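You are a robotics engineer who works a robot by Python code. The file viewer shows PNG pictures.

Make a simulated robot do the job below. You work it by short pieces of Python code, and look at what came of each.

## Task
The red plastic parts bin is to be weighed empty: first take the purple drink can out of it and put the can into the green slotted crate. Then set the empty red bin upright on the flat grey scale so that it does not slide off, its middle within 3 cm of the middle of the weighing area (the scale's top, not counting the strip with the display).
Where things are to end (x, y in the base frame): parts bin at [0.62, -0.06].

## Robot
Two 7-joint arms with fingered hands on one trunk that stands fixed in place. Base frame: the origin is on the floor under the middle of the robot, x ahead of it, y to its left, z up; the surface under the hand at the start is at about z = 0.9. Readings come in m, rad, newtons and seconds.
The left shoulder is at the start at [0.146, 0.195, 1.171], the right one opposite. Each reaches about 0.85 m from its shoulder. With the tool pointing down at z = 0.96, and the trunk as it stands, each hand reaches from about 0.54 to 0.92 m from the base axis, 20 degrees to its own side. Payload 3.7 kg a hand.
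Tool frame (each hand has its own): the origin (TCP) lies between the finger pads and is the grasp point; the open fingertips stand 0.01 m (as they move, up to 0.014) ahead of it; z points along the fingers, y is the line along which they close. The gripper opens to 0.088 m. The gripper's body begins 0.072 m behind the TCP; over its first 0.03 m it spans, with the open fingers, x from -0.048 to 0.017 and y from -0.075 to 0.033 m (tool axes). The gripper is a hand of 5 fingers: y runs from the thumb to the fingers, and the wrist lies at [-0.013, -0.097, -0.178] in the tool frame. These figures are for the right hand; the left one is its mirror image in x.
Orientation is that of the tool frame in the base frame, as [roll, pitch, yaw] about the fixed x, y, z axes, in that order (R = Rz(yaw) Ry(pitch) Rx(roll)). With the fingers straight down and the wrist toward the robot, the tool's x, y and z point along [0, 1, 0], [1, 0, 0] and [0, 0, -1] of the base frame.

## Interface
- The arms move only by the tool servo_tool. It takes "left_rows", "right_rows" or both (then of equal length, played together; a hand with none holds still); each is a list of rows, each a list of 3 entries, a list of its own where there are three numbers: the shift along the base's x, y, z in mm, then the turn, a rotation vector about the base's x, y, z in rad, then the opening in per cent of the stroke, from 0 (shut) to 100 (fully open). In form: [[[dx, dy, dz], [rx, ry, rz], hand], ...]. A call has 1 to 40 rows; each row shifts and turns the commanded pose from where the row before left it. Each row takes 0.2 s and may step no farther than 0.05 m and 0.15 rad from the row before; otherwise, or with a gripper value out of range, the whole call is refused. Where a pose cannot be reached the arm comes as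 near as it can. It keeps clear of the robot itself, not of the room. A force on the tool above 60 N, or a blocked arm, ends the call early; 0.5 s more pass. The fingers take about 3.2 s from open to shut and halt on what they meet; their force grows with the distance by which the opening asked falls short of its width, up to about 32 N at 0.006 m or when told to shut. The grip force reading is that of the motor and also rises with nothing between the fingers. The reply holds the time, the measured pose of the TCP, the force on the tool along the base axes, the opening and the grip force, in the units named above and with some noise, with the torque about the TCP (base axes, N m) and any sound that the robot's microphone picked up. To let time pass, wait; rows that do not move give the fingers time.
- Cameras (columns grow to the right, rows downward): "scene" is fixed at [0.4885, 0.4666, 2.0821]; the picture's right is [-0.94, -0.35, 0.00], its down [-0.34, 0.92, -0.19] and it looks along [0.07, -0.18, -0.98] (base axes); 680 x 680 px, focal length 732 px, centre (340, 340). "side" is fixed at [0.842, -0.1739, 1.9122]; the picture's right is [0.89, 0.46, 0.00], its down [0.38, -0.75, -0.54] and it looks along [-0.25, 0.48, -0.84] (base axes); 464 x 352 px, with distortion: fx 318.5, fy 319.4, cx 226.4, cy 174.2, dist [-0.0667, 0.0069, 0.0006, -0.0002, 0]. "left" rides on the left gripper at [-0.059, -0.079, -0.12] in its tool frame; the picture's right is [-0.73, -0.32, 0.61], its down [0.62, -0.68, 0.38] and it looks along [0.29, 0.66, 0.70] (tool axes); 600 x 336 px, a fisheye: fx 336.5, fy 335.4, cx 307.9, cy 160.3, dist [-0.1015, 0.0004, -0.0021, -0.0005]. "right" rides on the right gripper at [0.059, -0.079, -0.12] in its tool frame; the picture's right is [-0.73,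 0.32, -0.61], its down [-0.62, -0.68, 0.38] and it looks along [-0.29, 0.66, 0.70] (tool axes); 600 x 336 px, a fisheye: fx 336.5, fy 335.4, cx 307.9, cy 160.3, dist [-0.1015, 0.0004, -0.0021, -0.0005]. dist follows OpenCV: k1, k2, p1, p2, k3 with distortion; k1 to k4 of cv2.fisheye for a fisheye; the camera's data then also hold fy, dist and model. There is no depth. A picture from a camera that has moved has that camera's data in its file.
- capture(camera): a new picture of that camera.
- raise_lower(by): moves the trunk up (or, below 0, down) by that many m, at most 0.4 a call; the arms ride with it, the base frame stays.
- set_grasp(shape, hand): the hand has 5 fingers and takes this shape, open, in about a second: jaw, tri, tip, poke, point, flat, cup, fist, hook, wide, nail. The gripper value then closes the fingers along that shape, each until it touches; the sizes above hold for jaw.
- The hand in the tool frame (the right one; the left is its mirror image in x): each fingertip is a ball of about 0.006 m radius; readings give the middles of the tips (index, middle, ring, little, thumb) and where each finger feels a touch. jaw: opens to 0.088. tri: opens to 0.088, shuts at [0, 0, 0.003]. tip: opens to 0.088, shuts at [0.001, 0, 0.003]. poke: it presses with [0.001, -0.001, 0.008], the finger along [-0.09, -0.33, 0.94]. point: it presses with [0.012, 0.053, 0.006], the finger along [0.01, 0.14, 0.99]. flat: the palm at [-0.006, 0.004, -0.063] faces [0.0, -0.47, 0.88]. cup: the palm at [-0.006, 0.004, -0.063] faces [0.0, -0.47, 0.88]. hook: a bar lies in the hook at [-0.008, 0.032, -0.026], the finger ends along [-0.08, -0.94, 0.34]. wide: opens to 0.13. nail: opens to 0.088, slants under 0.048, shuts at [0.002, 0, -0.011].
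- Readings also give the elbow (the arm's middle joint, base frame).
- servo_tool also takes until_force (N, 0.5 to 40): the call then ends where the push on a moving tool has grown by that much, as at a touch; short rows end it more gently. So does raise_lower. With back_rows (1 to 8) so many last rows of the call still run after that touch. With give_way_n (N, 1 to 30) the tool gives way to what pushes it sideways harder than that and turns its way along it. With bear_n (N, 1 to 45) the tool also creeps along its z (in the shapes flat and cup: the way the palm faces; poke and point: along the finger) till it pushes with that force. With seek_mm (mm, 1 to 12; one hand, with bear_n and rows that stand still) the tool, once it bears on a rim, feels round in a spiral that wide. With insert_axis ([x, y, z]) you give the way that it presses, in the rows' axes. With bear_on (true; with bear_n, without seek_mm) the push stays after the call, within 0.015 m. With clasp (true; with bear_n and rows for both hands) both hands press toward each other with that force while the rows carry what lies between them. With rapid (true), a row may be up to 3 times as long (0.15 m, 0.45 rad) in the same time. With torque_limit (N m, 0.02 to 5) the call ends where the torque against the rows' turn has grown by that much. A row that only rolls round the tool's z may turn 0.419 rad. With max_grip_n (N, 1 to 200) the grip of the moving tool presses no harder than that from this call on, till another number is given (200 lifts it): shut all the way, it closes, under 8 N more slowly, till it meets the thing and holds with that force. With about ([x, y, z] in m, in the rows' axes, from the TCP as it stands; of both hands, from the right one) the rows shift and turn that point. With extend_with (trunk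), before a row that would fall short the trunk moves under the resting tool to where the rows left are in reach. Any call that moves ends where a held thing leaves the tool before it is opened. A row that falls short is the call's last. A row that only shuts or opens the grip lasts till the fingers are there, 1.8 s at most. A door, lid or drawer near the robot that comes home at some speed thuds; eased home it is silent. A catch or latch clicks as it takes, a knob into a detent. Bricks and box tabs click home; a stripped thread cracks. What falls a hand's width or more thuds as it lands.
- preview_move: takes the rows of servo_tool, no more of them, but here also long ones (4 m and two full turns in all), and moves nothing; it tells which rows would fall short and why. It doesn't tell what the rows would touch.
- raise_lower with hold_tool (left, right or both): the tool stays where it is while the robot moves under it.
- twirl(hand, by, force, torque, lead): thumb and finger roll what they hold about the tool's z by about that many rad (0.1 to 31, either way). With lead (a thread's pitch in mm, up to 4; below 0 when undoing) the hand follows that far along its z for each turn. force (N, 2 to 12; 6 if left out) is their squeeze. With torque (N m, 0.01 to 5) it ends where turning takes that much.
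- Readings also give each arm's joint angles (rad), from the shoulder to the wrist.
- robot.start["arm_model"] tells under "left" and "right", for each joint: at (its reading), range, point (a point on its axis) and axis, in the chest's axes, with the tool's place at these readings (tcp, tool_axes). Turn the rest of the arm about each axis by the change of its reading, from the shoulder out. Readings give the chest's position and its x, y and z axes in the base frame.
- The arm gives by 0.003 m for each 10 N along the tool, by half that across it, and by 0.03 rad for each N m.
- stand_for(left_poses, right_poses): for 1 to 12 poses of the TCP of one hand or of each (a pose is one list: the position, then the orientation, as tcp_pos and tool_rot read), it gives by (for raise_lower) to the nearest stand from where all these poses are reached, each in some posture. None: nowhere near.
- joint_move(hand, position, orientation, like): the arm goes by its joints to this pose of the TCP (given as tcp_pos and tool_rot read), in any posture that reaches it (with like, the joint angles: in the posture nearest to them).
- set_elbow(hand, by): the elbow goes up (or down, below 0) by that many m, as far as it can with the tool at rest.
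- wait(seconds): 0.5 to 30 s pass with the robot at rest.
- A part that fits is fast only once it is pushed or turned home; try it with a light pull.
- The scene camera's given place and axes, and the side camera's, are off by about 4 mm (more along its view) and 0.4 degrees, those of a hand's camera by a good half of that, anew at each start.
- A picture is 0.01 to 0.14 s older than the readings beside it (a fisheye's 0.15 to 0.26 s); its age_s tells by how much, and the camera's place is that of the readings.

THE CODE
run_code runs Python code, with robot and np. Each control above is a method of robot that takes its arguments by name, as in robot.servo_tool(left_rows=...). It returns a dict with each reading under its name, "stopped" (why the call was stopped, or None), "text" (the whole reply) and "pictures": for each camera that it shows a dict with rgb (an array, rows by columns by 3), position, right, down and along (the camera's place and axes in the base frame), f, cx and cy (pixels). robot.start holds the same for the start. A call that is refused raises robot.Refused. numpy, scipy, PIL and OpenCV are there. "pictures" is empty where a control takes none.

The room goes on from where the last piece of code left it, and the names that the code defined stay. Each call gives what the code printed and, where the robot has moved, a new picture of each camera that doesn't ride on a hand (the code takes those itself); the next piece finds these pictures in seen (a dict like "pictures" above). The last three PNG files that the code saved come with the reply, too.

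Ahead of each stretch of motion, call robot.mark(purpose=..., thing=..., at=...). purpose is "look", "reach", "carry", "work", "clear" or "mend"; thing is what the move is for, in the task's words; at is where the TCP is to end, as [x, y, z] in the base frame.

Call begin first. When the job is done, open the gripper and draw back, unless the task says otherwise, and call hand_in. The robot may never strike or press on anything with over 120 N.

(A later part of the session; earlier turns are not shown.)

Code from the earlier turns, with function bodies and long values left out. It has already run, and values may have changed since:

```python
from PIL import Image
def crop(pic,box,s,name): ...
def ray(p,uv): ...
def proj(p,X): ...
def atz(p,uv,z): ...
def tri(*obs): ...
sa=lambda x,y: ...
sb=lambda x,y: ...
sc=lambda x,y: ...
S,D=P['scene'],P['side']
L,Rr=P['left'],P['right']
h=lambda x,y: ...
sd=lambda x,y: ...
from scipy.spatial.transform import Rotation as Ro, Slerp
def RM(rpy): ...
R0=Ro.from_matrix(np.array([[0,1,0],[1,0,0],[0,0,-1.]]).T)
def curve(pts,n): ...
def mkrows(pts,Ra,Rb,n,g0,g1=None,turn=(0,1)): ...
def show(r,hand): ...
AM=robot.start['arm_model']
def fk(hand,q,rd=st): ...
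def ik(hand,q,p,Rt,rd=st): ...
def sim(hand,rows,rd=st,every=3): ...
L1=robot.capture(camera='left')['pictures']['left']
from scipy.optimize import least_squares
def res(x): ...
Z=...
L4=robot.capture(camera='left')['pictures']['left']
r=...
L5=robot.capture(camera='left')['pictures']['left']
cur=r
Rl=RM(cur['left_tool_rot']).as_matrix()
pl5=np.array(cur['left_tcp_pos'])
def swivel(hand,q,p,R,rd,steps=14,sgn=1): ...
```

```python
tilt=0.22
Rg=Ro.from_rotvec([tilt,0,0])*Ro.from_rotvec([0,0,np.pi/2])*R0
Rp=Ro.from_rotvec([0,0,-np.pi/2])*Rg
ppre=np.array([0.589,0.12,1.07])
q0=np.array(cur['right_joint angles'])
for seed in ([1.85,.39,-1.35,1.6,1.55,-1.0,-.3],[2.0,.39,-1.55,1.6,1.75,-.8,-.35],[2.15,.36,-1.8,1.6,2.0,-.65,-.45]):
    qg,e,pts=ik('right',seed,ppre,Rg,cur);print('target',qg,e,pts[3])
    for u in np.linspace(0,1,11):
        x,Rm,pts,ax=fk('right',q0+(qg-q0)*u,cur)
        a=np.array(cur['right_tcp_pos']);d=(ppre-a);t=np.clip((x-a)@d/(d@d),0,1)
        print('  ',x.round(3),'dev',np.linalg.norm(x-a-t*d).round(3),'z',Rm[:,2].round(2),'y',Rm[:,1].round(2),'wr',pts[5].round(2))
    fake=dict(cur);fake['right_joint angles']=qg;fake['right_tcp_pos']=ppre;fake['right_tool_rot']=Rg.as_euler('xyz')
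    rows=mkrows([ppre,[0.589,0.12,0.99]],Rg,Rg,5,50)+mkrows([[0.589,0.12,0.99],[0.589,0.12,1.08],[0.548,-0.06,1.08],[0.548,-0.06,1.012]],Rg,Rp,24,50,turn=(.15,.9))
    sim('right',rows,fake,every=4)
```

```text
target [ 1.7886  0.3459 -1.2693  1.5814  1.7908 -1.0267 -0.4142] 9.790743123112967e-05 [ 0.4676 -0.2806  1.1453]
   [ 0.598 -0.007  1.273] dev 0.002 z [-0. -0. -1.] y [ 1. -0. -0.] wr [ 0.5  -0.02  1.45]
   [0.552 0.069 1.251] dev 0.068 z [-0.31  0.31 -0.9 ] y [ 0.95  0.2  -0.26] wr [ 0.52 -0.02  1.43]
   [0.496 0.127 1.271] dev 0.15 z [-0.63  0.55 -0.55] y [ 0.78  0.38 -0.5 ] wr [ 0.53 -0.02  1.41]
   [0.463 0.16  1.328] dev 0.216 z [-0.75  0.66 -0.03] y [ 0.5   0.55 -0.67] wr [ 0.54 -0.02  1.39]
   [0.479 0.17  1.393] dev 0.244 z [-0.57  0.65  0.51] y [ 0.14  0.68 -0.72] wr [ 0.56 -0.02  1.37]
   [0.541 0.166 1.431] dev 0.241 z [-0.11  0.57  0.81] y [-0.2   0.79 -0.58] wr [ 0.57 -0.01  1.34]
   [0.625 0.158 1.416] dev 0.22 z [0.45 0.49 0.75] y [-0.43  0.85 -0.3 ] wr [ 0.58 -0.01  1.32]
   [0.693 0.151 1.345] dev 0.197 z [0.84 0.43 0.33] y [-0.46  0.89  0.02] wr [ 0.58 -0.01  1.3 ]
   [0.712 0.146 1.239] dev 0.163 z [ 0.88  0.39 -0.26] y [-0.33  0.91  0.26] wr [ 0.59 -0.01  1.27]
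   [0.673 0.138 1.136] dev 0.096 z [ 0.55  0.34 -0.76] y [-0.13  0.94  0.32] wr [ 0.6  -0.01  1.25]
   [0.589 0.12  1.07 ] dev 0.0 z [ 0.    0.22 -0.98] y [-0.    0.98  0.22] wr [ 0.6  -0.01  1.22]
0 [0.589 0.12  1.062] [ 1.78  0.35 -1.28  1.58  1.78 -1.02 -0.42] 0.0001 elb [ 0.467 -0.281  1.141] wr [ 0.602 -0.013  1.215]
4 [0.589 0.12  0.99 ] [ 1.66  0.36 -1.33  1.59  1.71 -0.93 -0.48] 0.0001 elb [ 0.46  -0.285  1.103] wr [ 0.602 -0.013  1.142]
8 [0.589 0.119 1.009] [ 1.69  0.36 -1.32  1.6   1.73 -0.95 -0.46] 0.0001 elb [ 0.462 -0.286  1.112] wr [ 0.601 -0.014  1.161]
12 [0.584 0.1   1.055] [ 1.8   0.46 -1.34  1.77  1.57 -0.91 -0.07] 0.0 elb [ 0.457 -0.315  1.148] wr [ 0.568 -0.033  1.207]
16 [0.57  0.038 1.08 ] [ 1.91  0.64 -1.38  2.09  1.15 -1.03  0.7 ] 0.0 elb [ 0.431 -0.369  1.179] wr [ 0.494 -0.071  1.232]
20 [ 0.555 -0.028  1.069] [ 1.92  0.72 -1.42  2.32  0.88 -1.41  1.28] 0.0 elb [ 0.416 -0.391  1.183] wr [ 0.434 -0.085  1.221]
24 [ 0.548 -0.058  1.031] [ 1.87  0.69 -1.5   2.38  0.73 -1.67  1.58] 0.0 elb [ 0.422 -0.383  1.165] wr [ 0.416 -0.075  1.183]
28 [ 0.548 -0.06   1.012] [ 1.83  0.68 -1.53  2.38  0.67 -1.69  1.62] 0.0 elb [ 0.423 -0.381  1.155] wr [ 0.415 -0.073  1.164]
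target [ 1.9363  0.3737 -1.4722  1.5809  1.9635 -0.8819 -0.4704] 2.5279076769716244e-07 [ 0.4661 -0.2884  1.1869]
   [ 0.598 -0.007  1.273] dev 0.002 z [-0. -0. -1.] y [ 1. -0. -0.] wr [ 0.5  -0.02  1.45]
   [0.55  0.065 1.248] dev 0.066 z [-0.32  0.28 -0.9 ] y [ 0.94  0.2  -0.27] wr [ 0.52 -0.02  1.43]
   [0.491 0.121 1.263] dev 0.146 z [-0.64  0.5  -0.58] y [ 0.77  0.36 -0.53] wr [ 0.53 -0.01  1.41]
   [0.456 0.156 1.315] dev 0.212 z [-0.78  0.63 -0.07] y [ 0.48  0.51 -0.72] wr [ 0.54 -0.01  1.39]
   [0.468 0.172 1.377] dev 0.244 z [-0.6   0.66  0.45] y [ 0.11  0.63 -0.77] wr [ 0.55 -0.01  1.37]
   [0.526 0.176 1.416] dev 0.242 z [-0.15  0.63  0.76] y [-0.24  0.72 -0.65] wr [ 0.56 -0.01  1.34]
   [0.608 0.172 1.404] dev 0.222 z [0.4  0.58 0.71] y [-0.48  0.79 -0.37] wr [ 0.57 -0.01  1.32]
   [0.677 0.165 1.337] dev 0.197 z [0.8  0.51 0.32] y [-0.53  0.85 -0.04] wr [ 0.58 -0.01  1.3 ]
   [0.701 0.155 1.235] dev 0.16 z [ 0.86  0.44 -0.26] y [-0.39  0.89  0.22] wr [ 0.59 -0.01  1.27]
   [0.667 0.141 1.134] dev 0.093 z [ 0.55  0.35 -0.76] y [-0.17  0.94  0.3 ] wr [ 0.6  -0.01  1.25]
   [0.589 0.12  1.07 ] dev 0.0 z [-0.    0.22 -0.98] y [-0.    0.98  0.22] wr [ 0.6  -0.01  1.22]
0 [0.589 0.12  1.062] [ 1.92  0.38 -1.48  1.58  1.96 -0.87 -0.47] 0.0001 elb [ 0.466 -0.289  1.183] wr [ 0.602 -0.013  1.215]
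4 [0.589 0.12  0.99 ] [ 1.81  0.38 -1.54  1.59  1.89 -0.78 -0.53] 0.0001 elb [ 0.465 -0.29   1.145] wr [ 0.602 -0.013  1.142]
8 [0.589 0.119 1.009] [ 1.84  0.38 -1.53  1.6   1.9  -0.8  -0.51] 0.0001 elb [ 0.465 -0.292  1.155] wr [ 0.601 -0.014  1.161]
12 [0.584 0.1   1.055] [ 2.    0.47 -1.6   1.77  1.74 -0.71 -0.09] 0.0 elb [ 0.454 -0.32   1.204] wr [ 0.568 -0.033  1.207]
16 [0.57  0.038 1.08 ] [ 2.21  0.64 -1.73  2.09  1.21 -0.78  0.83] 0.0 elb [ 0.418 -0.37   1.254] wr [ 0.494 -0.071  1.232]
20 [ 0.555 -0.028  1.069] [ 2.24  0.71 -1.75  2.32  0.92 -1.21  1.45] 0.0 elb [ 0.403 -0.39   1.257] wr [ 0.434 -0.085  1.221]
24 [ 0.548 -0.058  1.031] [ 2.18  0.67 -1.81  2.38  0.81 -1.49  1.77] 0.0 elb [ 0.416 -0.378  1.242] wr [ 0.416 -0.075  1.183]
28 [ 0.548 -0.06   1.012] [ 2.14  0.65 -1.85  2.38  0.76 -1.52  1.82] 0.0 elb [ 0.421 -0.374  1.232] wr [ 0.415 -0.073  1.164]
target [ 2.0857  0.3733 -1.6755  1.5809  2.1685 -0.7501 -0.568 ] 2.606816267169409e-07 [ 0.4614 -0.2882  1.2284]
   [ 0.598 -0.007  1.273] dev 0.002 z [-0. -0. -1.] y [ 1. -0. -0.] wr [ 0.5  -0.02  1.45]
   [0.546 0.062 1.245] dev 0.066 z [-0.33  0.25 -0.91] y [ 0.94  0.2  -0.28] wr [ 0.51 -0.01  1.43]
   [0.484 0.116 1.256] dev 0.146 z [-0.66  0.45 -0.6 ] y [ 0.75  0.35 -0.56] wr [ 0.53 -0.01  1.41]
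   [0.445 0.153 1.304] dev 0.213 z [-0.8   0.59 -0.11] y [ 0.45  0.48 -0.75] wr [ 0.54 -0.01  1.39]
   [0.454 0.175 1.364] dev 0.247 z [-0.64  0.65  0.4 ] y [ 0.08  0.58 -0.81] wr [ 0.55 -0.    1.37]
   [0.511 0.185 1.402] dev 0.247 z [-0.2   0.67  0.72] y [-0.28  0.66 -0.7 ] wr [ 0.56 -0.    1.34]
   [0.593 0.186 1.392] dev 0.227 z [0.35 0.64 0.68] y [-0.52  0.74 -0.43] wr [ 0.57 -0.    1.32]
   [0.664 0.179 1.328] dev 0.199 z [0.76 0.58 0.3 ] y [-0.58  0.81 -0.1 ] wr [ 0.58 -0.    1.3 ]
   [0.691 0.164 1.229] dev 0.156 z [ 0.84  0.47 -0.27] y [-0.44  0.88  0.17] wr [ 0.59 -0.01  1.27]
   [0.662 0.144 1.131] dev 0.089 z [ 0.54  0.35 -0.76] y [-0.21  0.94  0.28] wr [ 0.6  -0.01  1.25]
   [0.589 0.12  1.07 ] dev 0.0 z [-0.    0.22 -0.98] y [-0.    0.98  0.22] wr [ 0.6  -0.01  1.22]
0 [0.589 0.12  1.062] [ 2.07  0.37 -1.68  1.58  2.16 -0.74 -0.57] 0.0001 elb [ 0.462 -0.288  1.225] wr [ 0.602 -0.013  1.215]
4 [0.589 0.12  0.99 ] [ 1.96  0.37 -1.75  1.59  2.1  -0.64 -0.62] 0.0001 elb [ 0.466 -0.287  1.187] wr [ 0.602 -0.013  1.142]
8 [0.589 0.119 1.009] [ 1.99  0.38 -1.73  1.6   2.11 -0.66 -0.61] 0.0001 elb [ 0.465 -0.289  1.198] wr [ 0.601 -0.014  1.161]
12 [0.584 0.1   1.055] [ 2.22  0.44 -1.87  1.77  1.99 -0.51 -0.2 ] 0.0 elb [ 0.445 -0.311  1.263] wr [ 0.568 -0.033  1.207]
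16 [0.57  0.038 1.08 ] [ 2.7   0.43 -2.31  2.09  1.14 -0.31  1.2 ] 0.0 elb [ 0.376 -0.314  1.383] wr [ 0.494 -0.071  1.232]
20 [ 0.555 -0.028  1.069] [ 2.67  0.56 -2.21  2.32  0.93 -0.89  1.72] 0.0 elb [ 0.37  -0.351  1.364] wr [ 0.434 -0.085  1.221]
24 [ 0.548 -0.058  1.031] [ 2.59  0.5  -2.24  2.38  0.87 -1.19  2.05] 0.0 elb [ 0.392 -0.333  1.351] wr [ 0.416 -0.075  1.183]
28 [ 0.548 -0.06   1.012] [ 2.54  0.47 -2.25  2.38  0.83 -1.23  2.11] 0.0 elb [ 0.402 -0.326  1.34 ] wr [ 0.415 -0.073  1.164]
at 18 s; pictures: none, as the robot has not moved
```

```python
print('high elbow family')
for o in swivel('right',[1.6,.3,-1.14,1.6,-1.6,1.1,-3.],np.array([0.587,0.12,0.99]),Rg,cur,20)[6:]:
    q=o[0].copy();q[4]-=np.pi;q[5]*=-1;q[6]+=np.pi;print('  ',q.round(2),o[1])
for t3 in (0.25,0.35):
    Rg3=Ro.from_rotvec([t3,0,0])*Ro.from_rotvec([0,0,-np.pi/2])*R0
    Rp3=Ro.from_rotvec([0,0,np.pi/2])*Rg3
    print(Rg3.as_matrix().T)
    a=mkrows([cur['right_tcp_pos'],[0.589,0.12,1.17],[0.589,0.12,0.99]],RM(cur['right_tool_rot']),Rg3,20,100,50,turn=(0,.9))
    b=mkrows([[0.589,0.12,0.99],[0.589,0.12,1.08],[0.69,-0.06,1.08],[0.69,-0.06,1.012]],Rg3,Rp3,20,50,turn=(.1,.95))
    sim('right',a+b,cur,every=4)
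    print(robot.preview_move(right_rows=a+b)['text'])
```

```text
high elbow family
   [ 2.12  0.33 -1.96  1.6  -3.88 -0.51 -0.81] [ 0.464 -0.276  1.232]
   [ 2.18  0.3  -2.05  1.6  -3.71 -0.46 -0.93] [ 0.462 -0.268  1.25 ]
   [ 2.24  0.27 -2.13  1.6  -3.53 -0.43 -1.07] [ 0.46  -0.259  1.266]
   [ 2.29  0.24 -2.2   1.6  -3.34 -0.41 -1.21] [ 0.457 -0.25   1.28 ]
   [ 2.33  0.21 -2.27  1.6  -3.16 -0.41 -1.35] [ 0.454 -0.24   1.293]
   [ 2.37  0.17 -2.33  1.6  -2.97 -0.41 -1.5 ] [ 0.45  -0.229  1.305]
   [ 2.41  0.13 -2.4   1.6  -2.79 -0.43 -1.64] [ 0.446 -0.217  1.316]
   [ 2.45  0.08 -2.47  1.6  -2.6  -0.46 -1.78] [ 0.441 -0.204  1.327]
   [ 2.49  0.03 -2.54  1.6  -2.42 -0.5  -1.91] [ 0.435 -0.187  1.338]
   [ 2.53 -0.04 -2.62  1.6  -2.24 -0.56 -2.02] [ 0.428 -0.167  1.348]
   [ 2.58 -0.12 -2.72  1.6  -2.07 -0.64 -2.12] [ 0.419 -0.142  1.357]
   [ 2.62 -0.22 -2.82  1.6  -1.92 -0.74 -2.19] [ 0.408 -0.114  1.362]
   [ 2.65 -0.33 -2.93  1.6  -1.78 -0.86 -2.24] [ 0.395 -0.082  1.363]
   [ 2.67 -0.44 -3.05  1.6  -1.65 -0.99 -2.26] [ 0.382 -0.049  1.358]
[[ 1.      0.      0.    ]
 [ 0.     -0.9689 -0.2474]
 [-0.      0.2474 -0.9689]]
0 [ 0.597 -0.006  1.272] [ 2.21  0.31 -1.09  1.62 -1.89  1.95 -1.97] 0.0 elb [ 0.451 -0.272  1.284] wr [ 0.5   -0.018  1.45 ]
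4 [0.595 0.027 1.241] [ 2.22  0.22 -1.19  1.58 -1.89  2.01 -1.64] 0.0001 elb [ 0.456 -0.238  1.287] wr [0.504 0.035 1.423]
8 [0.592 0.079 1.17 ] [ 2.25  0.04 -1.44  1.43 -1.72  2.01 -1.05] 0.0001 elb [ 0.457 -0.179  1.291] wr [0.524 0.115 1.357]
12 [0.59  0.112 1.077] [ 2.12 -0.1  -1.55  1.26 -1.6   2.   -0.54] 0.0 elb [ 0.466 -0.132  1.244] wr [0.556 0.162 1.271]
16 [0.589 0.12  1.008] [ 1.99 -0.13 -1.59  1.19 -1.59  1.96 -0.28] 0.0 elb [ 0.47  -0.121  1.199] wr [0.576 0.17  1.204]
20 [0.589 0.12  0.992] [ 1.96 -0.13 -1.6   1.19 -1.6   1.94 -0.27] 0.0 elb [ 0.471 -0.12   1.191] wr [0.576 0.17  1.188]
24 [0.593 0.113 1.033] [ 2.03 -0.11 -1.57  1.21 -1.59  1.97 -0.4 ] 0.0 elb [ 0.471 -0.129  1.215] wr [0.574 0.161 1.229]
28 [0.624 0.057 1.078] [ 2.12  0.08 -1.56  1.36 -1.68  1.9  -0.92] 0.0 elb [ 0.472 -0.192  1.244] wr [0.587 0.093 1.274]
32 [ 0.668 -0.021  1.072] [ 2.1   0.34 -1.57  1.47 -1.79  1.65 -1.6 ] 0.0 elb [ 0.463 -0.277  1.236] wr [ 0.617 -0.011  1.268]
36 [ 0.689 -0.059  1.028] [ 2.01  0.46 -1.58  1.49 -1.83  1.44 -2.04] 0.0 elb [ 0.455 -0.316  1.206] wr [ 0.639 -0.069  1.224]
39 [ 0.69  -0.06   1.012] [ 1.98  0.47 -1.59  1.49 -1.84  1.4  -2.09] 0.0 elb [ 0.455 -0.319  1.197] wr [ 0.64  -0.073  1.208]
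every row is in reach
right fingertips at the last pose, as now bent (base frame): [[0.738, -0.055, 0.998], [0.739, -0.069, 0.997], [0.739, -0.083, 0.999], [0.741, -0.096, 1.015], [0.642, -0.06, 1.023]]
[[ 1.      0.      0.    ]
 [ 0.     -0.9394 -0.3429]
 [-0.      0.3429 -0.9394]]
0 [ 0.597 -0.006  1.272] [ 2.21  0.31 -1.09  1.62 -1.89  1.95 -1.97] 0.0 elb [ 0.451 -0.273  1.284] wr [ 0.5   -0.018  1.45 ]
4 [0.595 0.027 1.241] [ 2.21  0.22 -1.18  1.57 -1.88  2.01 -1.64] 0.0001 elb [ 0.457 -0.239  1.284] wr [0.506 0.032 1.424]
8 [0.592 0.079 1.17 ] [ 2.22  0.06 -1.39  1.44 -1.73  2.01 -1.05] 0.0001 elb [ 0.461 -0.185  1.281] wr [0.527 0.106 1.36 ]
12 [0.59  0.112 1.077] [ 2.06 -0.05 -1.46  1.31 -1.65  2.   -0.52] 0.0 elb [ 0.472 -0.147  1.229] wr [0.558 0.145 1.275]
16 [0.589 0.12  1.008] [ 1.93 -0.07 -1.5   1.26 -1.64  1.94 -0.26] 0.0 elb [ 0.475 -0.141  1.184] wr [0.576 0.15  1.208]
20 [0.589 0.12  0.992] [ 1.9  -0.07 -1.51  1.26 -1.66  1.92 -0.25] 0.0 elb [ 0.476 -0.141  1.175] wr [0.576 0.15  1.192]
24 [0.593 0.113 1.033] [ 1.97 -0.05 -1.48  1.28 -1.64  1.95 -0.38] 0.0 elb [ 0.476 -0.148  1.199] wr [0.577 0.142 1.233]
28 [0.624 0.057 1.078] [ 2.05  0.11 -1.46  1.35 -1.69  1.91 -0.94] 0.0 elb [ 0.475 -0.203  1.226] wr [0.597 0.076 1.278]
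32 [ 0.668 -0.021  1.072] [ 2.03  0.33 -1.47  1.39 -1.77  1.71 -1.67] 0.0 elb [ 0.467 -0.273  1.219] wr [ 0.635 -0.02   1.272]
36 [ 0.689 -0.059  1.028] [ 1.95  0.42 -1.48  1.39 -1.79  1.53 -2.13] 0.0 elb [ 0.461 -0.304  1.191] wr [ 0.659 -0.07   1.228]
39 [ 0.69  -0.06   1.012] [ 1.93  0.43 -1.49  1.39 -1.8   1.5  -2.18] 0.0 elb [ 0.46  -0.306  1.183] wr [ 0.66  -0.073  1.212]
every row is in reach
right fingertips at the last pose, as now bent (base frame): [[0.736, -0.055, 0.993], [0.737, -0.069, 0.992], [0.738, -0.083, 0.995], [0.741, -0.096, 1.01], [0.644, -0.06, 1.028]]
at 18 s; pictures: scene, side
```

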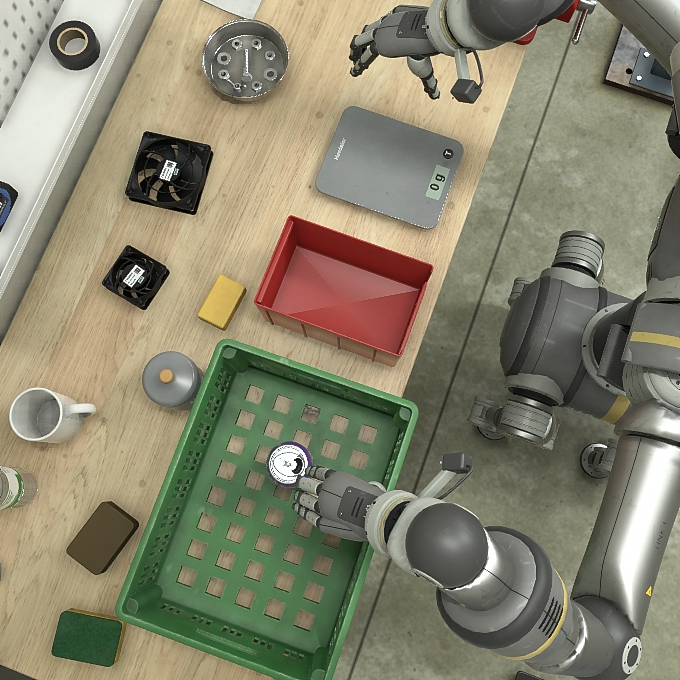

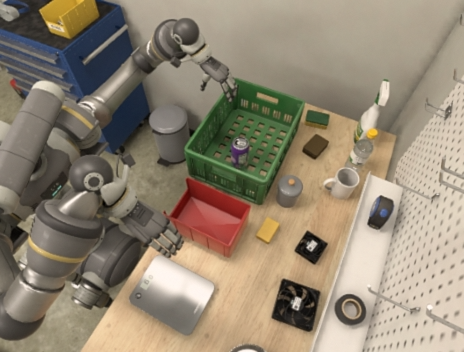

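```python
t3=0.3
Rg3=Ro.from_rotvec([t3,0,0])*Ro.from_rotvec([0,0,-np.pi/2])*R0
a=mkrows([cur['right_tcp_pos'],[0.599,0.12,1.15],[0.599,0.12,1.06]],RM(cur['right_tool_rot']),Rg3,18,100,45,turn=(0,1))
pv=robot.preview_move(right_rows=a)['text'];print(pv)
if pv.startswith('every'):
    robot.mark(purpose="reach",thing="red plastic parts bin",at=[0.599,0.12,0.99])
    r=robot.servo_tool(right_rows=a);show(r,'right')
    R1=robot.capture(camera='right')['pictures']['right']
    Image.fromarray(R1['rgb']).resize((1200,672),Image.BICUBIC).save('a.png')
```

```text
every row is in reach
right fingertips at the last pose, as now bent (base frame): [[0.604, 0.074, 1.044], [0.59, 0.073, 1.042], [0.576, 0.073, 1.045], [0.563, 0.07, 1.061], [0.6, 0.168, 1.074]]
stopped: None
time: 22.2
right_tcp_pos: [0.5982, 0.121, 1.0582]
right_tool_rot: [-2.847, 0.0, -0.005]
right_ft_force: [0.3, -0.1, -0.7]
right_ft_torque: [0.04, 0.01, 0.01]
right_opening: 0.0396
right_grip_force: 0.1
right_shape: jaw
right_fingertips: [[0.0048, 0.0264, 0.0032], [-0.0089, 0.0259, 0.0032], [-0.0235, 0.0258, -0.0002], [-0.037, 0.0277, -0.011], [-0.0002, -0.0259, 0.0032]]
right_joint angles: [2.208, -0.143, -1.756, 1.126, -1.312, 1.834, -0.349]
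right_elbow: [0.4537, -0.1181, 1.2672]
right joints allow a turn about the tool's z of: [4.014, -2.443]
trunk travel left (down, up): [-0.193, 0.223]
chest position: [0.1248, 0.0006, 1.1794]
chest axes: [[0.9478, -0.0001, -0.3188], [0.0, 1.0, -0.0003], [0.3188, 0.0003, 0.9478]]
at 22 s; pictures: scene, side, a.png
```

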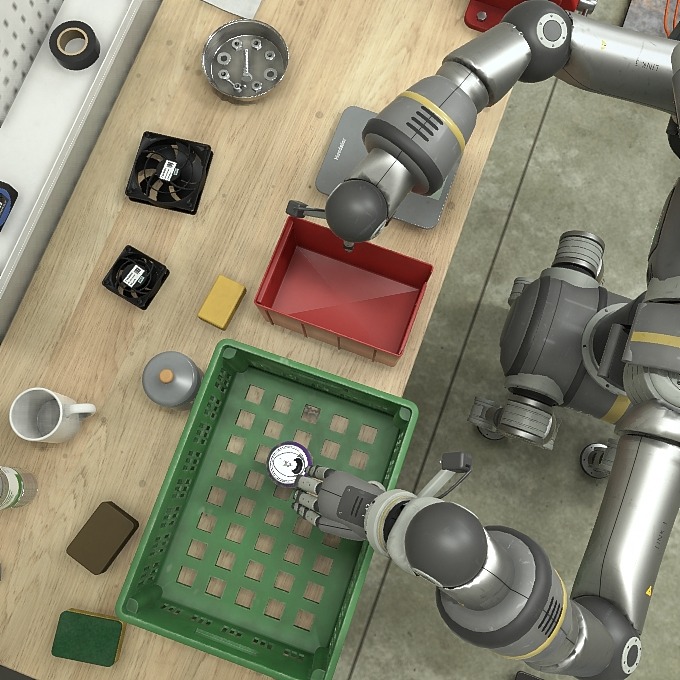

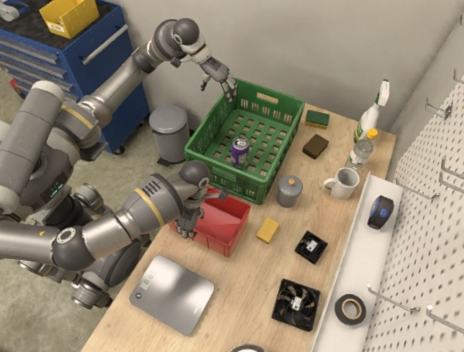

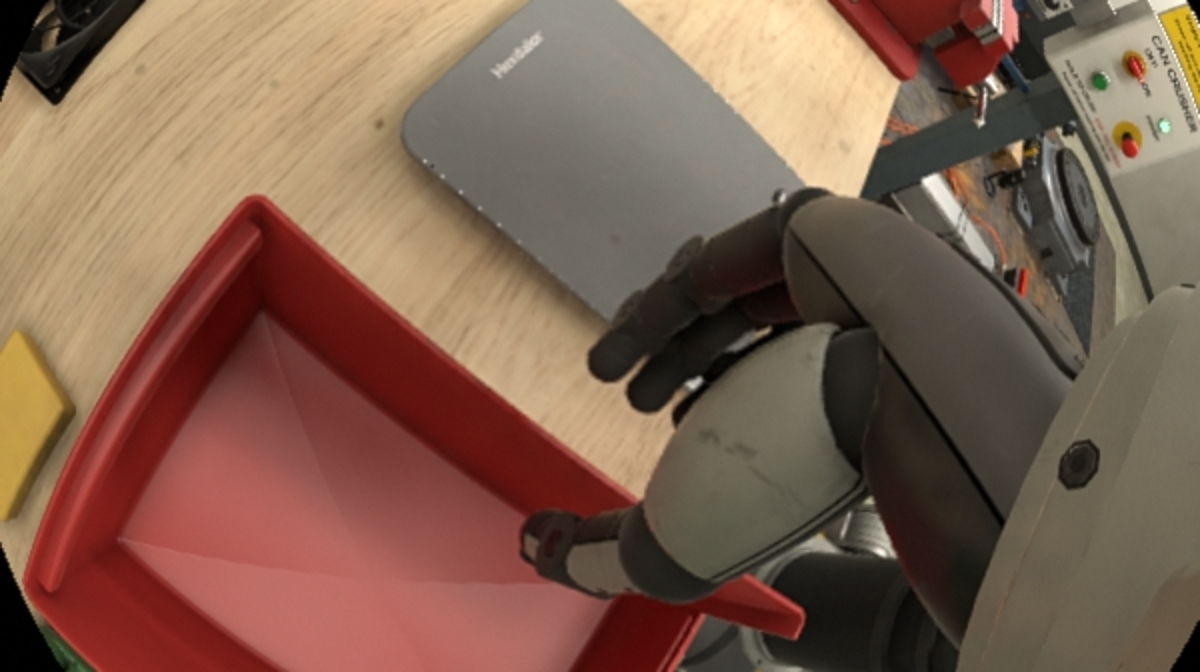

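```python
for z in (1.024,1.026): print([atz(R1,h(*uv),z).round(4) for uv in [(257,197),(330,260),(450,362),(560,447),(625,495),(800,612),(27,595)]])
print(tri((R1,h(257,195)),(L1,h(729,123)),(Rr,h(270,279)),(S,sa(250,128))))
print('floor corners',atz(R1,h(263,314),0.903),atz(R1,h(118,540),0.903))
print('logo',tri((R1,h(517,55)),(S,sc(240,353)),(D,sb(497,880)),(L1,h(1062,70)),(Rr,h(415,498))))
print('scale edges',[atz(R1,h(*uv),0.922).round(4) for uv in [(440,178),(560,283),(450,68),(520,8),(650,28),(760,135)]])
Rl=RM(r['right_tool_rot']).as_matrix();pp=np.array(r['right_tcp_pos'])
for n,uv in dict(tip=(540,535),ip=(565,545),mcp=(670,545),cmc=(800,410),itip=(607,363)).items():
    o,d=ray(R1,h(*uv));o=Rl.T@(o-pp);d=Rl.T@d
    print(n,[ (o+d*(x-o[0])/d[0]).round(3) for x in(0,0.005)])
```

```text
[array([0.7054, 0.1165, 1.024 ]), array([0.6768, 0.1161, 1.024 ]), array([0.6336, 0.1167, 1.024 ]), array([0.5941, 0.1171, 1.024 ]), array([0.5686, 0.1174, 1.024 ]), array([0.4784, 0.1182, 1.024 ]), array([0.7062, 0.2632, 1.024 ])]
[array([0.7049, 0.1171, 1.026 ]), array([0.6766, 0.1166, 1.026 ]), array([0.6339, 0.1173, 1.026 ]), array([0.5948, 0.1176, 1.026 ]), array([0.5696, 0.1179, 1.026 ]), array([0.4805, 0.1187, 1.026 ]), array([0.7057, 0.2621, 1.026 ])]
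(array([0.7038, 0.1174, 1.0229]), [0.0026, 0.0018, 0.0009, 0.0021])
floor corners [0.6991 0.124  0.903 ] [0.7018 0.2571 0.903 ]
logo (array([ 0.6877, -0.0564,  0.9203]), [0.0018, 0.0022, 0.002, 0.0045, 0.0012])
scale edges [array([0.6736, 0.0268, 0.922 ]), array([0.5989, 0.0283, 0.922 ]), array([ 0.7088, -0.0228,  0.922 ]), array([ 0.7084, -0.0832,  0.922 ]), array([ 0.6466, -0.1403,  0.922 ]), array([ 0.551 , -0.1387,  0.922 ])]
tip [array([ 0.   , -0.022,  0.01 ]), array([ 0.005, -0.027, -0.001])]
ip [array([ 0.   , -0.027, -0.004]), array([ 0.005, -0.031, -0.013])]
mcp [array([ 0.   , -0.032, -0.039]), array([ 0.005, -0.036, -0.046])]
cmc [array([-0.   , -0.012, -0.062]), array([ 0.005, -0.017, -0.067])]
itip [array([0.   , 0.037, 0.017]), array([0.005, 0.027, 0.005])]
at 22 s; pictures: none, as the robot has not moved
```

```python
a=mkrows([[0.599,0.12,1.06],[0.6,0.12,0.989]],Rg3,Rg3,6,45,32)
r=robot.servo_tool(right_rows=a);show(r,'right')
if r['stopped'] is None and np.linalg.norm(r['right_ft_force'])<3:
    r=robot.servo_tool(right_rows=[[Z,Z,0]]*3);show(r,'right')
g0=r
R2=robot.capture(camera='right')['pictures']['right']
Image.fromarray(R2['rgb']).resize((1200,672),Image.BICUBIC).save('a.png')
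```

```text
stopped: None
time: 23.8
right_tcp_pos: [0.5995, 0.1213, 0.989]
right_tool_rot: [-2.847, -0.002, -0.006]
right_ft_force: [0.1, -0.2, -0.3]
right_ft_torque: [0.01, -0.01, 0.0]
right_opening: 0.0286
right_grip_force: 0.1
right_shape: jaw
right_fingertips: [[0.005, 0.0203, 0.0041], [-0.0095, 0.0205, 0.0035], [-0.0225, 0.0212, 0.0003], [-0.0365, 0.0213, -0.0104], [0.0007, -0.0207, 0.0016]]
right_joint angles: [2.049, -0.133, -1.744, 1.162, -1.461, 1.789, -0.302]
right_elbow: [0.4673, -0.1213, 1.214]
right joints allow a turn about the tool's z of: [4.014, -4.189]
trunk travel left (down, up): [-0.193, 0.223]
chest position: [0.1258, -0.0002, 1.1783]
chest axes: [[0.9469, 0.0, -0.3214], [0.0, 1.0, 0.0], [0.3214, 0.0, 0.9469]]
stopped: None
time: 26.0
right_tcp_pos: [0.5992, 0.1213, 0.9885]
right_tool_rot: [-2.848, -0.003, -0.002]
right_ft_force: [0.7, -0.6, 0.7]
right_mean force: [-0.1, -0.27, -0.16]
right_ft_torque: [-0.2, 0.0, 0.09]
right_opening: 0.0024
right_grip_force: 32.2
right_shape: jaw
right_fingertips: [[0.0058, 0.0059, 0.0028], [-0.009, 0.0052, 0.0017], [-0.0227, 0.0047, -0.0001], [-0.0354, 0.0051, -0.01], [0.001, -0.004, 0.0]]
right_touch: [[0.0057, 0.0046, 0.0025], [-0.0071, 0.0025, 0.0045], [-0.0223, 0.0016, 0.0006], -, [0.0009, -0.0004, -0.0002]]
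right_joint angles: [2.049, -0.134, -1.745, 1.161, -1.461, 1.791, -0.305]
right_elbow: [0.4684, -0.1213, 1.216]
right joints allow a turn about the tool's z of: [4.014, -4.189]
trunk travel left (down, up): [-0.193, 0.223]
chest position: [0.1259, -0.0001, 1.1783]
chest axes: [[0.9469, 0.0, -0.3215], [0.0, 1.0, -0.0001], [0.3215, 0.0001, 0.9469]]
at 26 s; pictures: scene, side, a.png
```

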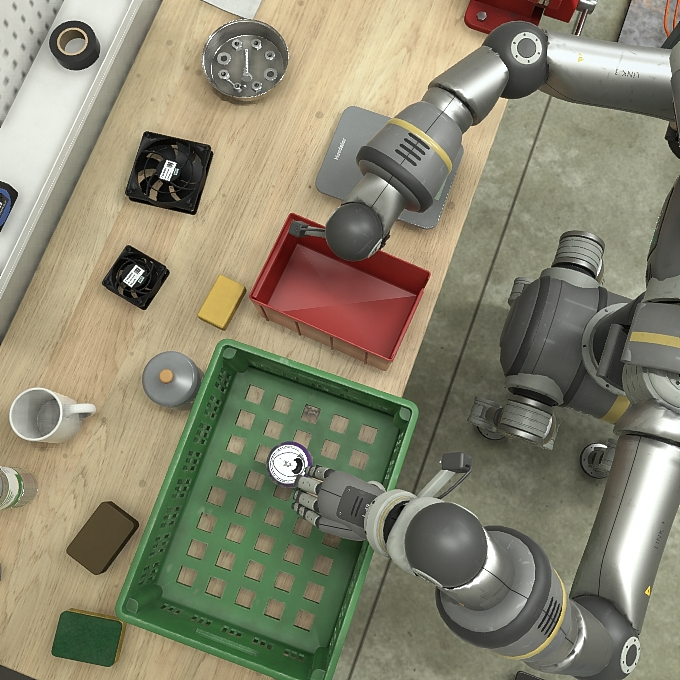

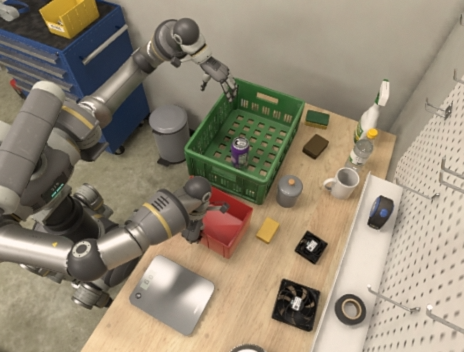

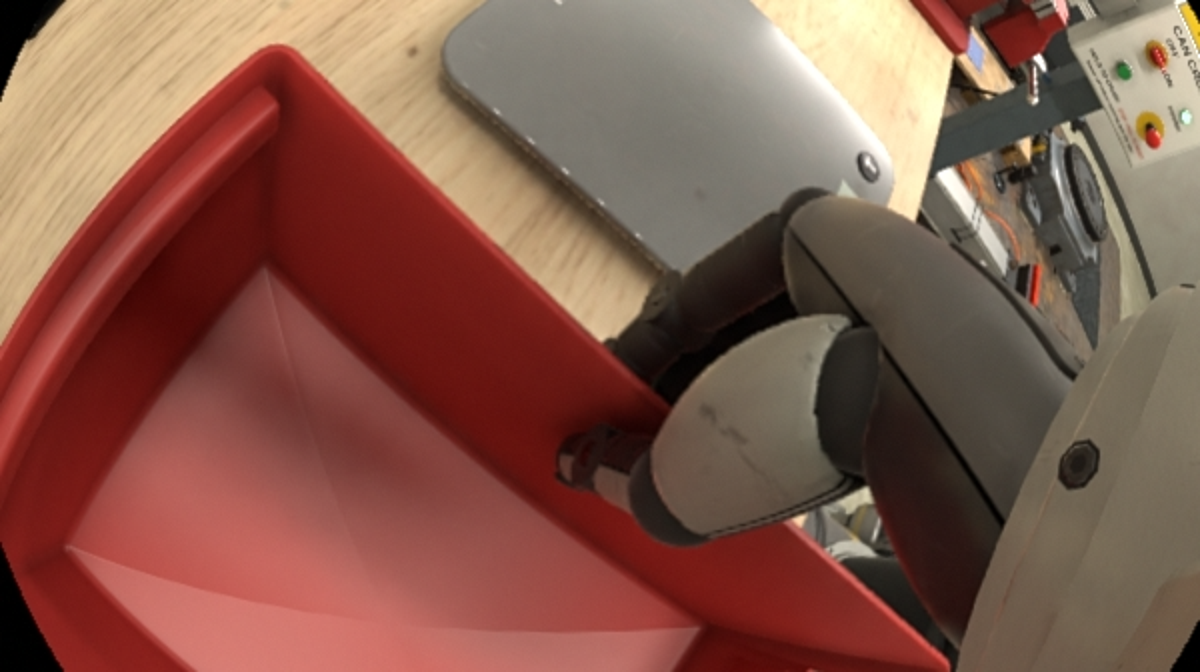

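```python
robot.mark(purpose="carry",thing="red plastic parts bin",at=[0.69,-0.05,1.01])
a=mkrows([[0.6,0.12,0.989],[0.6,0.115,1.049]],Rg3,Rg3,7,0)
r=robot.servo_tool(right_rows=a);show(r,'right')
g1=r
R3=robot.capture(camera='right')['pictures']['right']
S3=robot.capture(camera='scene')['pictures']['scene']
D3=robot.capture(camera='side')['pictures']['side']
Image.fromarray(R3['rgb']).resize((1200,672),Image.BICUBIC).save('a.png')
crop(S3,(235,175,455,375),5,'b.png');crop(D3,(150,155,270,275),8,'c.png')
```

```text
stopped: None
time: 27.7
right_tcp_pos: [0.5999, 0.1146, 1.0493]
right_tool_rot: [-2.848, 0.003, -0.004]
right_ft_force: [-0.3, 0.8, -3.6]
right_ft_torque: [-0.19, 0.04, -0.03]
right_opening: 0.0024
right_grip_force: 31.4
right_shape: jaw
right_fingertips: [[0.0046, 0.0071, 0.0027], [-0.009, 0.0052, 0.0017], [-0.0227, 0.003, -0.0004], [-0.0354, 0.0051, -0.01], [0.002, -0.0033, 0.001]]
right_touch: [[0.0054, 0.0048, 0.0026], [-0.0068, 0.003, 0.0069], [-0.0219, -0.0009, 0.0009], -, [0.0012, 0.001, -0.0001]]
right_joint angles: [2.143, -0.117, -1.681, 1.15, -1.405, 1.88, -0.333]
right_elbow: [0.4642, -0.1236, 1.2443]
right joints allow a turn about the tool's z of: [4.014, -2.618]
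trunk travel left (down, up): [-0.193, 0.223]
chest position: [0.1261, -0.0002, 1.1783]
chest axes: [[0.9468, 0.0, -0.3217], [0.0, 1.0, 0.0], [0.3217, 0.0, 0.9468]]
at 28 s; pictures: scene, side, a.png, b.png, c.png
```

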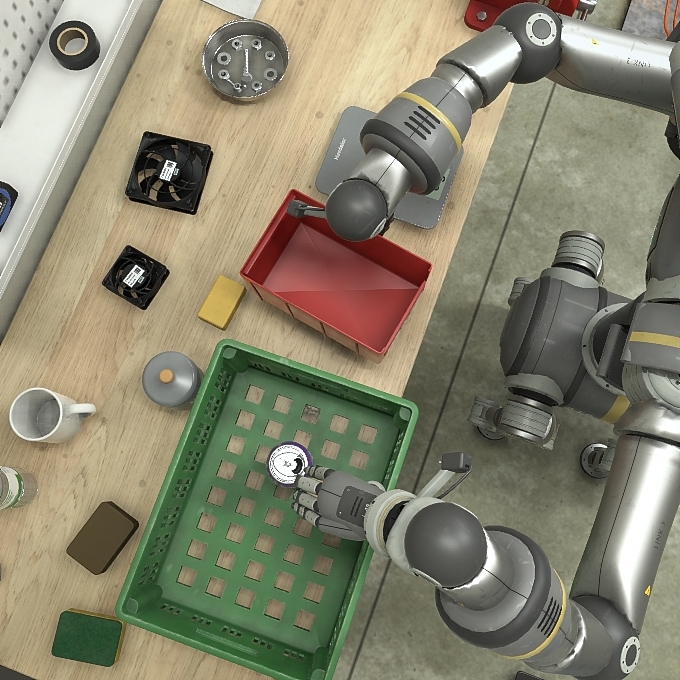

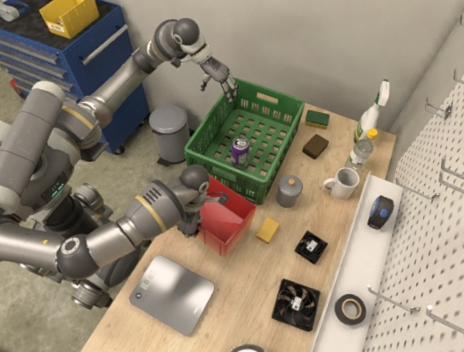

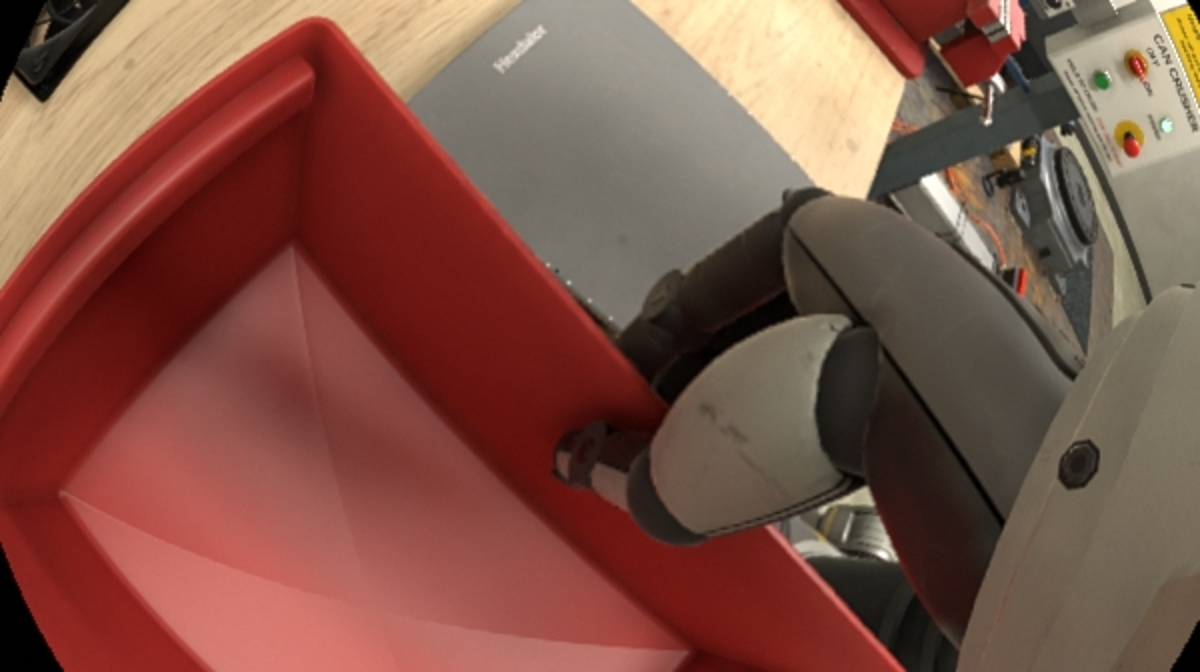

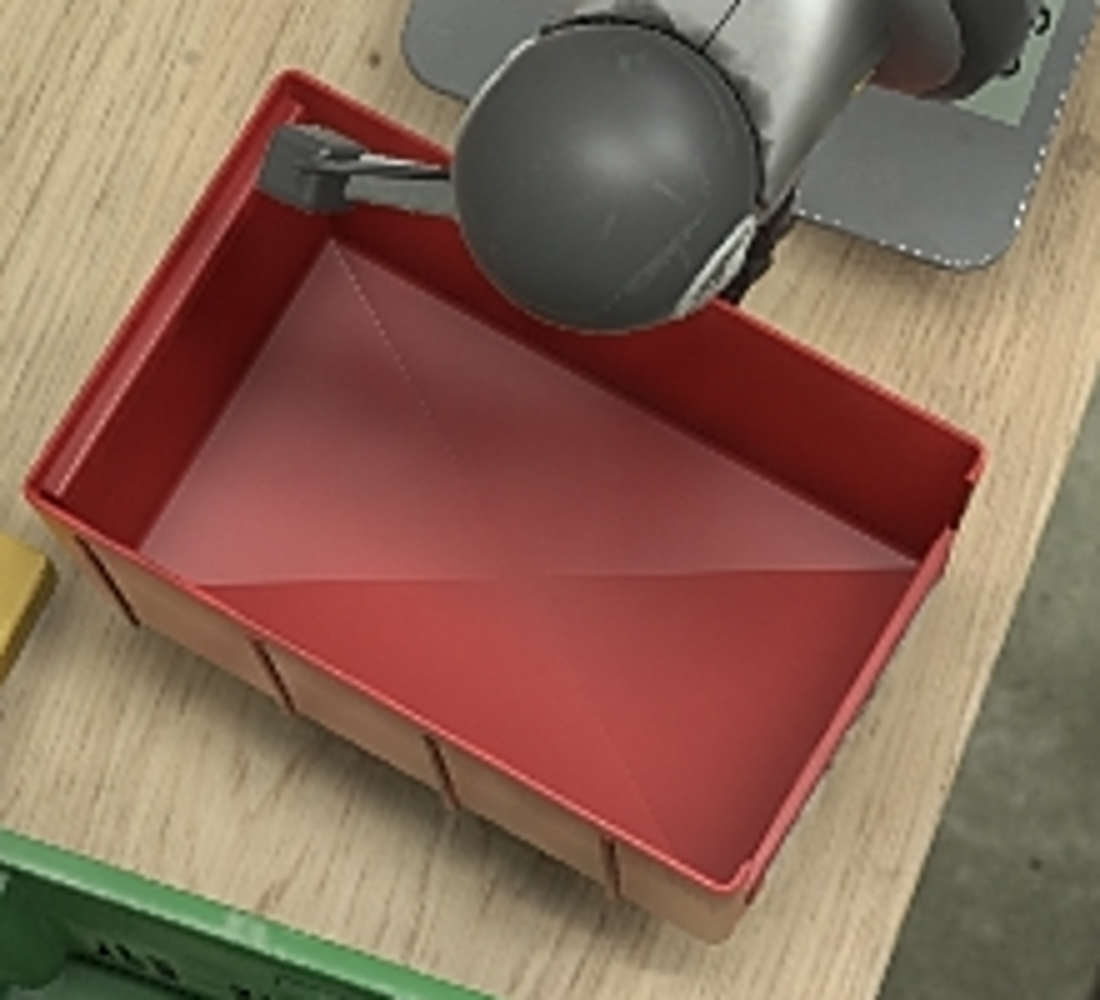

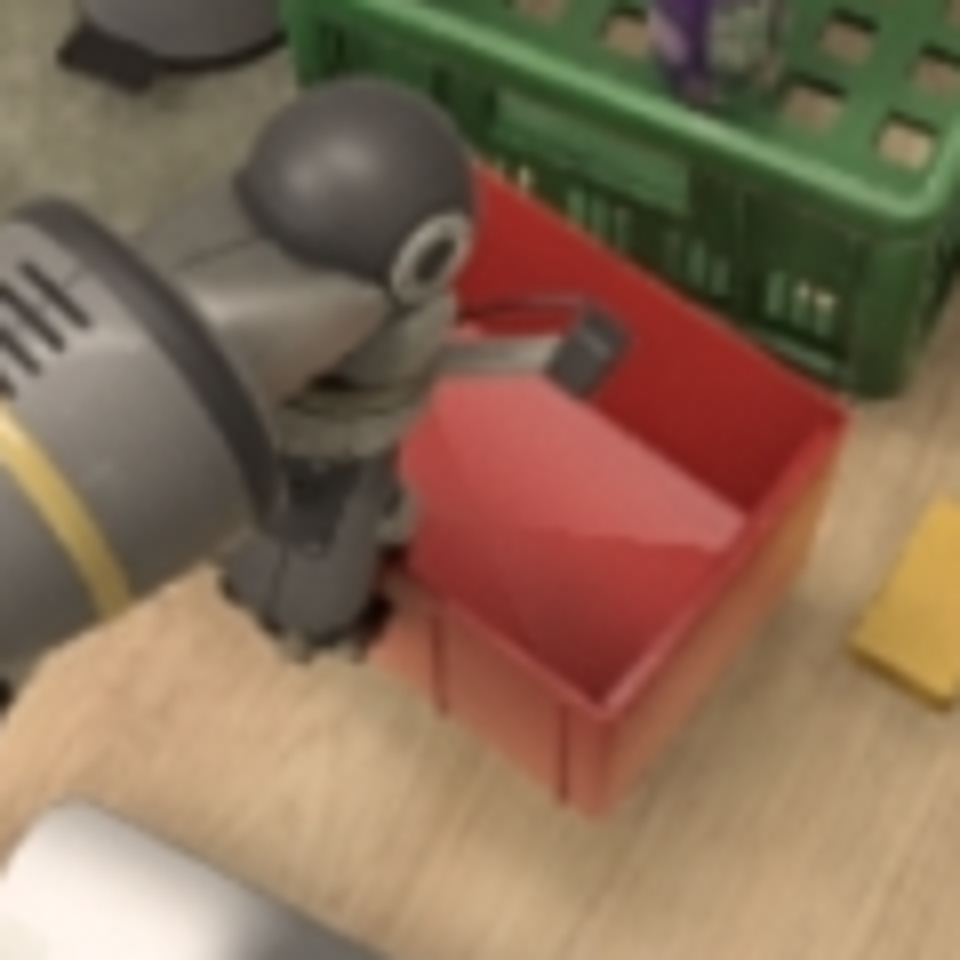

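```python
# bin frame: origin bottom centre
B=dict(FRt=[.114,-.072,.125],FLt=[.114,.072,.125],NLt=[-.114,.072,.124],NRt=[-.114,-.072,.124],
       FRf=[.110,-.0665,.003],FLf=[.110,.0665,.003],NRf=[-.110,-.0665,.003],NLf=[-.110,.0665,.003],C=[0,0,.003],NLb=[-.112,.069,0],FRb=[.112,-.069,0],FLb=[.112,.069,0],NRb=[-.112,-.069,0])
def fit(obs,x0):
    def f(x):
        R=Ro.from_euler('xyz',x[3:]);return np.concatenate([(proj(p,R.apply(B[k])+x[:3])[0]-uv)*w for p,k,uv,w in obs])
    s=least_squares(f,x0);return s.x,s.fun.round(1)
s3=lambda x,y:(235+x/5-.5,175+y/5-.5);d3=lambda x,y:(150+x/8-.5,155+y/8-.5)
o0=[(S,'FRt',sa(250,128),1),(S,'FLt',sa(74,562),1),(S,'NLt',sa(803,830),1),(S,'NRt',sa(965,380),1),(S,'NLb',sa(768,884),1),(S,'FRf',sa(287,280),1),
    (D,'FRt',sb(682,517),1),(D,'FLt',sb(812,275),1),(D,'FRb',sb(686,585),1),(R1,'FRt',h(257,197),.4),(R1,'FRf',h(263,314),.4),(R1,'FLf',h(118,540),.4),(R1,'FLt',h(27,595),.4),(R1,'NRt',h(803,613),.4)]
print(fit(o0,[.587,.19,.9,0,0,0]))
oS=[(S3,'FRt',s3(288,71),1),(S3,'FLt',s3(27,494),1),(S3,'NLt',s3(734,893),1),(S3,'NRt',s3(984,447),1),(S3,'NLb',s3(718,944),1),(S3,'FRf',s3(333,239),1),(S3,'C',s3(512,577),.5),
    (D3,'FRt',d3(606,716),1),(D3,'FLt',d3(848,410),1),(D3,'FRb',d3(598,816),1)]
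oH=[(R3,'FRt',h(320,18),.4),(R3,'FRf',h(294,243),.4),(R3,'FLf',h(59,492),.4),(R3,'NRf',h(694,650),.4)]
xb,e=fit(oS+oH,[.587,.19,.96,0,0,0]);print(xb,e)
print(fit(oS,xb));print(fit(oH,xb))
print('at grip',fit([(R2,'FRt',h(283,46),.4),(R2,'FRf',h(266,264),.4),(R2,'FLf',h(66,547),.4),(R2,'NRf',h(703,627),.4)],xb))
```

```text
(array([ 0.5873,  0.1906,  0.9007,  0.0057,  0.001 , -0.0016]), array([ 0.1, -0.3, -0.2, -1.3, -1.5, -1.4, -1.5,  0.3, -1.1, -0.7, -1.5,
       -0.5,  0.9, -0. ,  0.2,  0.6, -0.2,  0.9,  1.4,  2.1,  0.6,  0.5,
        1.3,  1.3,  1.8,  1.8,  1.1,  0.7]))
[ 0.5973  0.187   0.9626 -0.0283  0.0134 -0.167 ] [-0.3 -0.  -0.  -0.6 -1.  -1.  -0.6  0.7 -0.3 -0.7 -2.  -0.8  0.4 -0.2
  0.6 -1.2 -0.1 -0.5  0.6  0.4  1.3  1.3  0.3  0.3  1.3  1.6  0.8 -0.2]
(array([ 0.5955,  0.1874,  0.9622, -0.0262,  0.0249, -0.1691]), array([ 0.3,  0.4,  0.5, -0.4, -0.8, -1. , -0.2,  0.7,  0.6, -0.2, -0.8,
        0. ,  0.8,  0.2,  0.3, -0.9, -0.3, -0.1,  0. ,  0.3]))
(array([ 0.5999,  0.1876,  0.9624, -0.0238,  0.0232, -0.1772]), array([ 0.1, -0.1, -0.3, -0.2,  0.5,  0.1, -0.1,  0.2]))
at grip (array([ 0.593 ,  0.1952,  0.9022,  0.0064, -0.0017, -0.0637]), array([ 0. , -0. , -0.1, -0.1,  0.2, -0. , -0. ,  0.1]))
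at 28 s; pictures: none, as the robot has not moved
```

```python
def binrows(xb,rd,pts,Rend,n):
    Rb=Ro.from_euler('xyz',xb[3:]);off=np.array(rd['right_tcp_pos'])-xb[:3]
    c,e=curve([xb[:3]]+pts,n);rv=(Rend*Rb.inv()).as_rotvec()
    T=np.array([c[i]+Ro.from_rotvec(rv*e[i]).apply(off) for i in range(n+1)])
    rows=[[((T[i+1]-T[i])*1000).tolist(),(rv*(e[i+1]-e[i])).tolist(),0] for i in range(n)]
    return rows,T[-1]
a,Tend=binrows(xb,g1,[[0.618,-0.04,0.972],[0.62,-0.058,0.942]],Ro.from_euler('xyz',[0,0,np.pi/2]),21)
pv=robot.preview_move(right_rows=a)['text'];print(pv,Tend)
if pv.startswith('every'):
    robot.mark(purpose="carry",thing="red plastic parts bin",at=[float(Tend[0]),float(Tend[1]),float(Tend[2]-0.02)])
    r=robot.servo_tool(right_rows=a);show(r,'right');g2=r
    R4=robot.capture(camera='right')['pictures']['right']
    S4=robot.capture(camera='scene')['pictures']['scene']
    D4=robot.capture(camera='side')['pictures']['side']
    Image.fromarray(R4['rgb']).resize((1200,672),Image.BICUBIC).save('a.png')
    crop(S4,(275,45,475,245),5,'b.png');crop(D4,(115,222,245,352),8,'c.png')
```

```text
every row is in reach
right fingertips at the last pose, as now bent (base frame): [[0.699, -0.038, 1.022], [0.701, -0.052, 1.022], [0.701, -0.066, 1.025], [0.708, -0.077, 1.034], [0.691, -0.042, 1.026]] [ 0.6934 -0.0446  1.0268]
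stopped: None
time: 32.3
right_tcp_pos: [0.6945, -0.0449, 1.0262]
right_tool_rot: [-2.817, -0.016, 1.734]
right_ft_force: [0.4, -0.1, -3.7]
right_ft_torque: [0.0, -0.26, 0.01]
right_opening: 0.0025
right_grip_force: 32.0
right_shape: jaw
right_fingertips: [[0.0047, 0.0069, 0.0018], [-0.0082, 0.0058, 0.0016], [-0.0225, 0.0019, 0.0001], [-0.0354, 0.0051, -0.01], [0.0006, -0.0037, 0.0016]]
right_touch: [[0.0054, 0.0044, 0.0031], [-0.0059, 0.0041, 0.0077], [-0.0218, -0.002, 0.001], -, [0.0005, -0.0006, -0.0003]]
right_joint angles: [2.046, 0.405, -1.641, 1.363, -1.658, 1.353, -2.327]
right_elbow: [0.4622, -0.2978, 1.214]
right joints allow a turn about the tool's z of: [1.571, -0.524]
trunk travel left (down, up): [-0.193, 0.223]
chest position: [0.1261, -0.0003, 1.1783]
chest axes: [[0.9468, 0.0, -0.3218], [0.0, 1.0, 0.0001], [0.3218, -0.0001, 0.9468]]
at 32 s; pictures: scene, side, a.png, b.png, c.png
```

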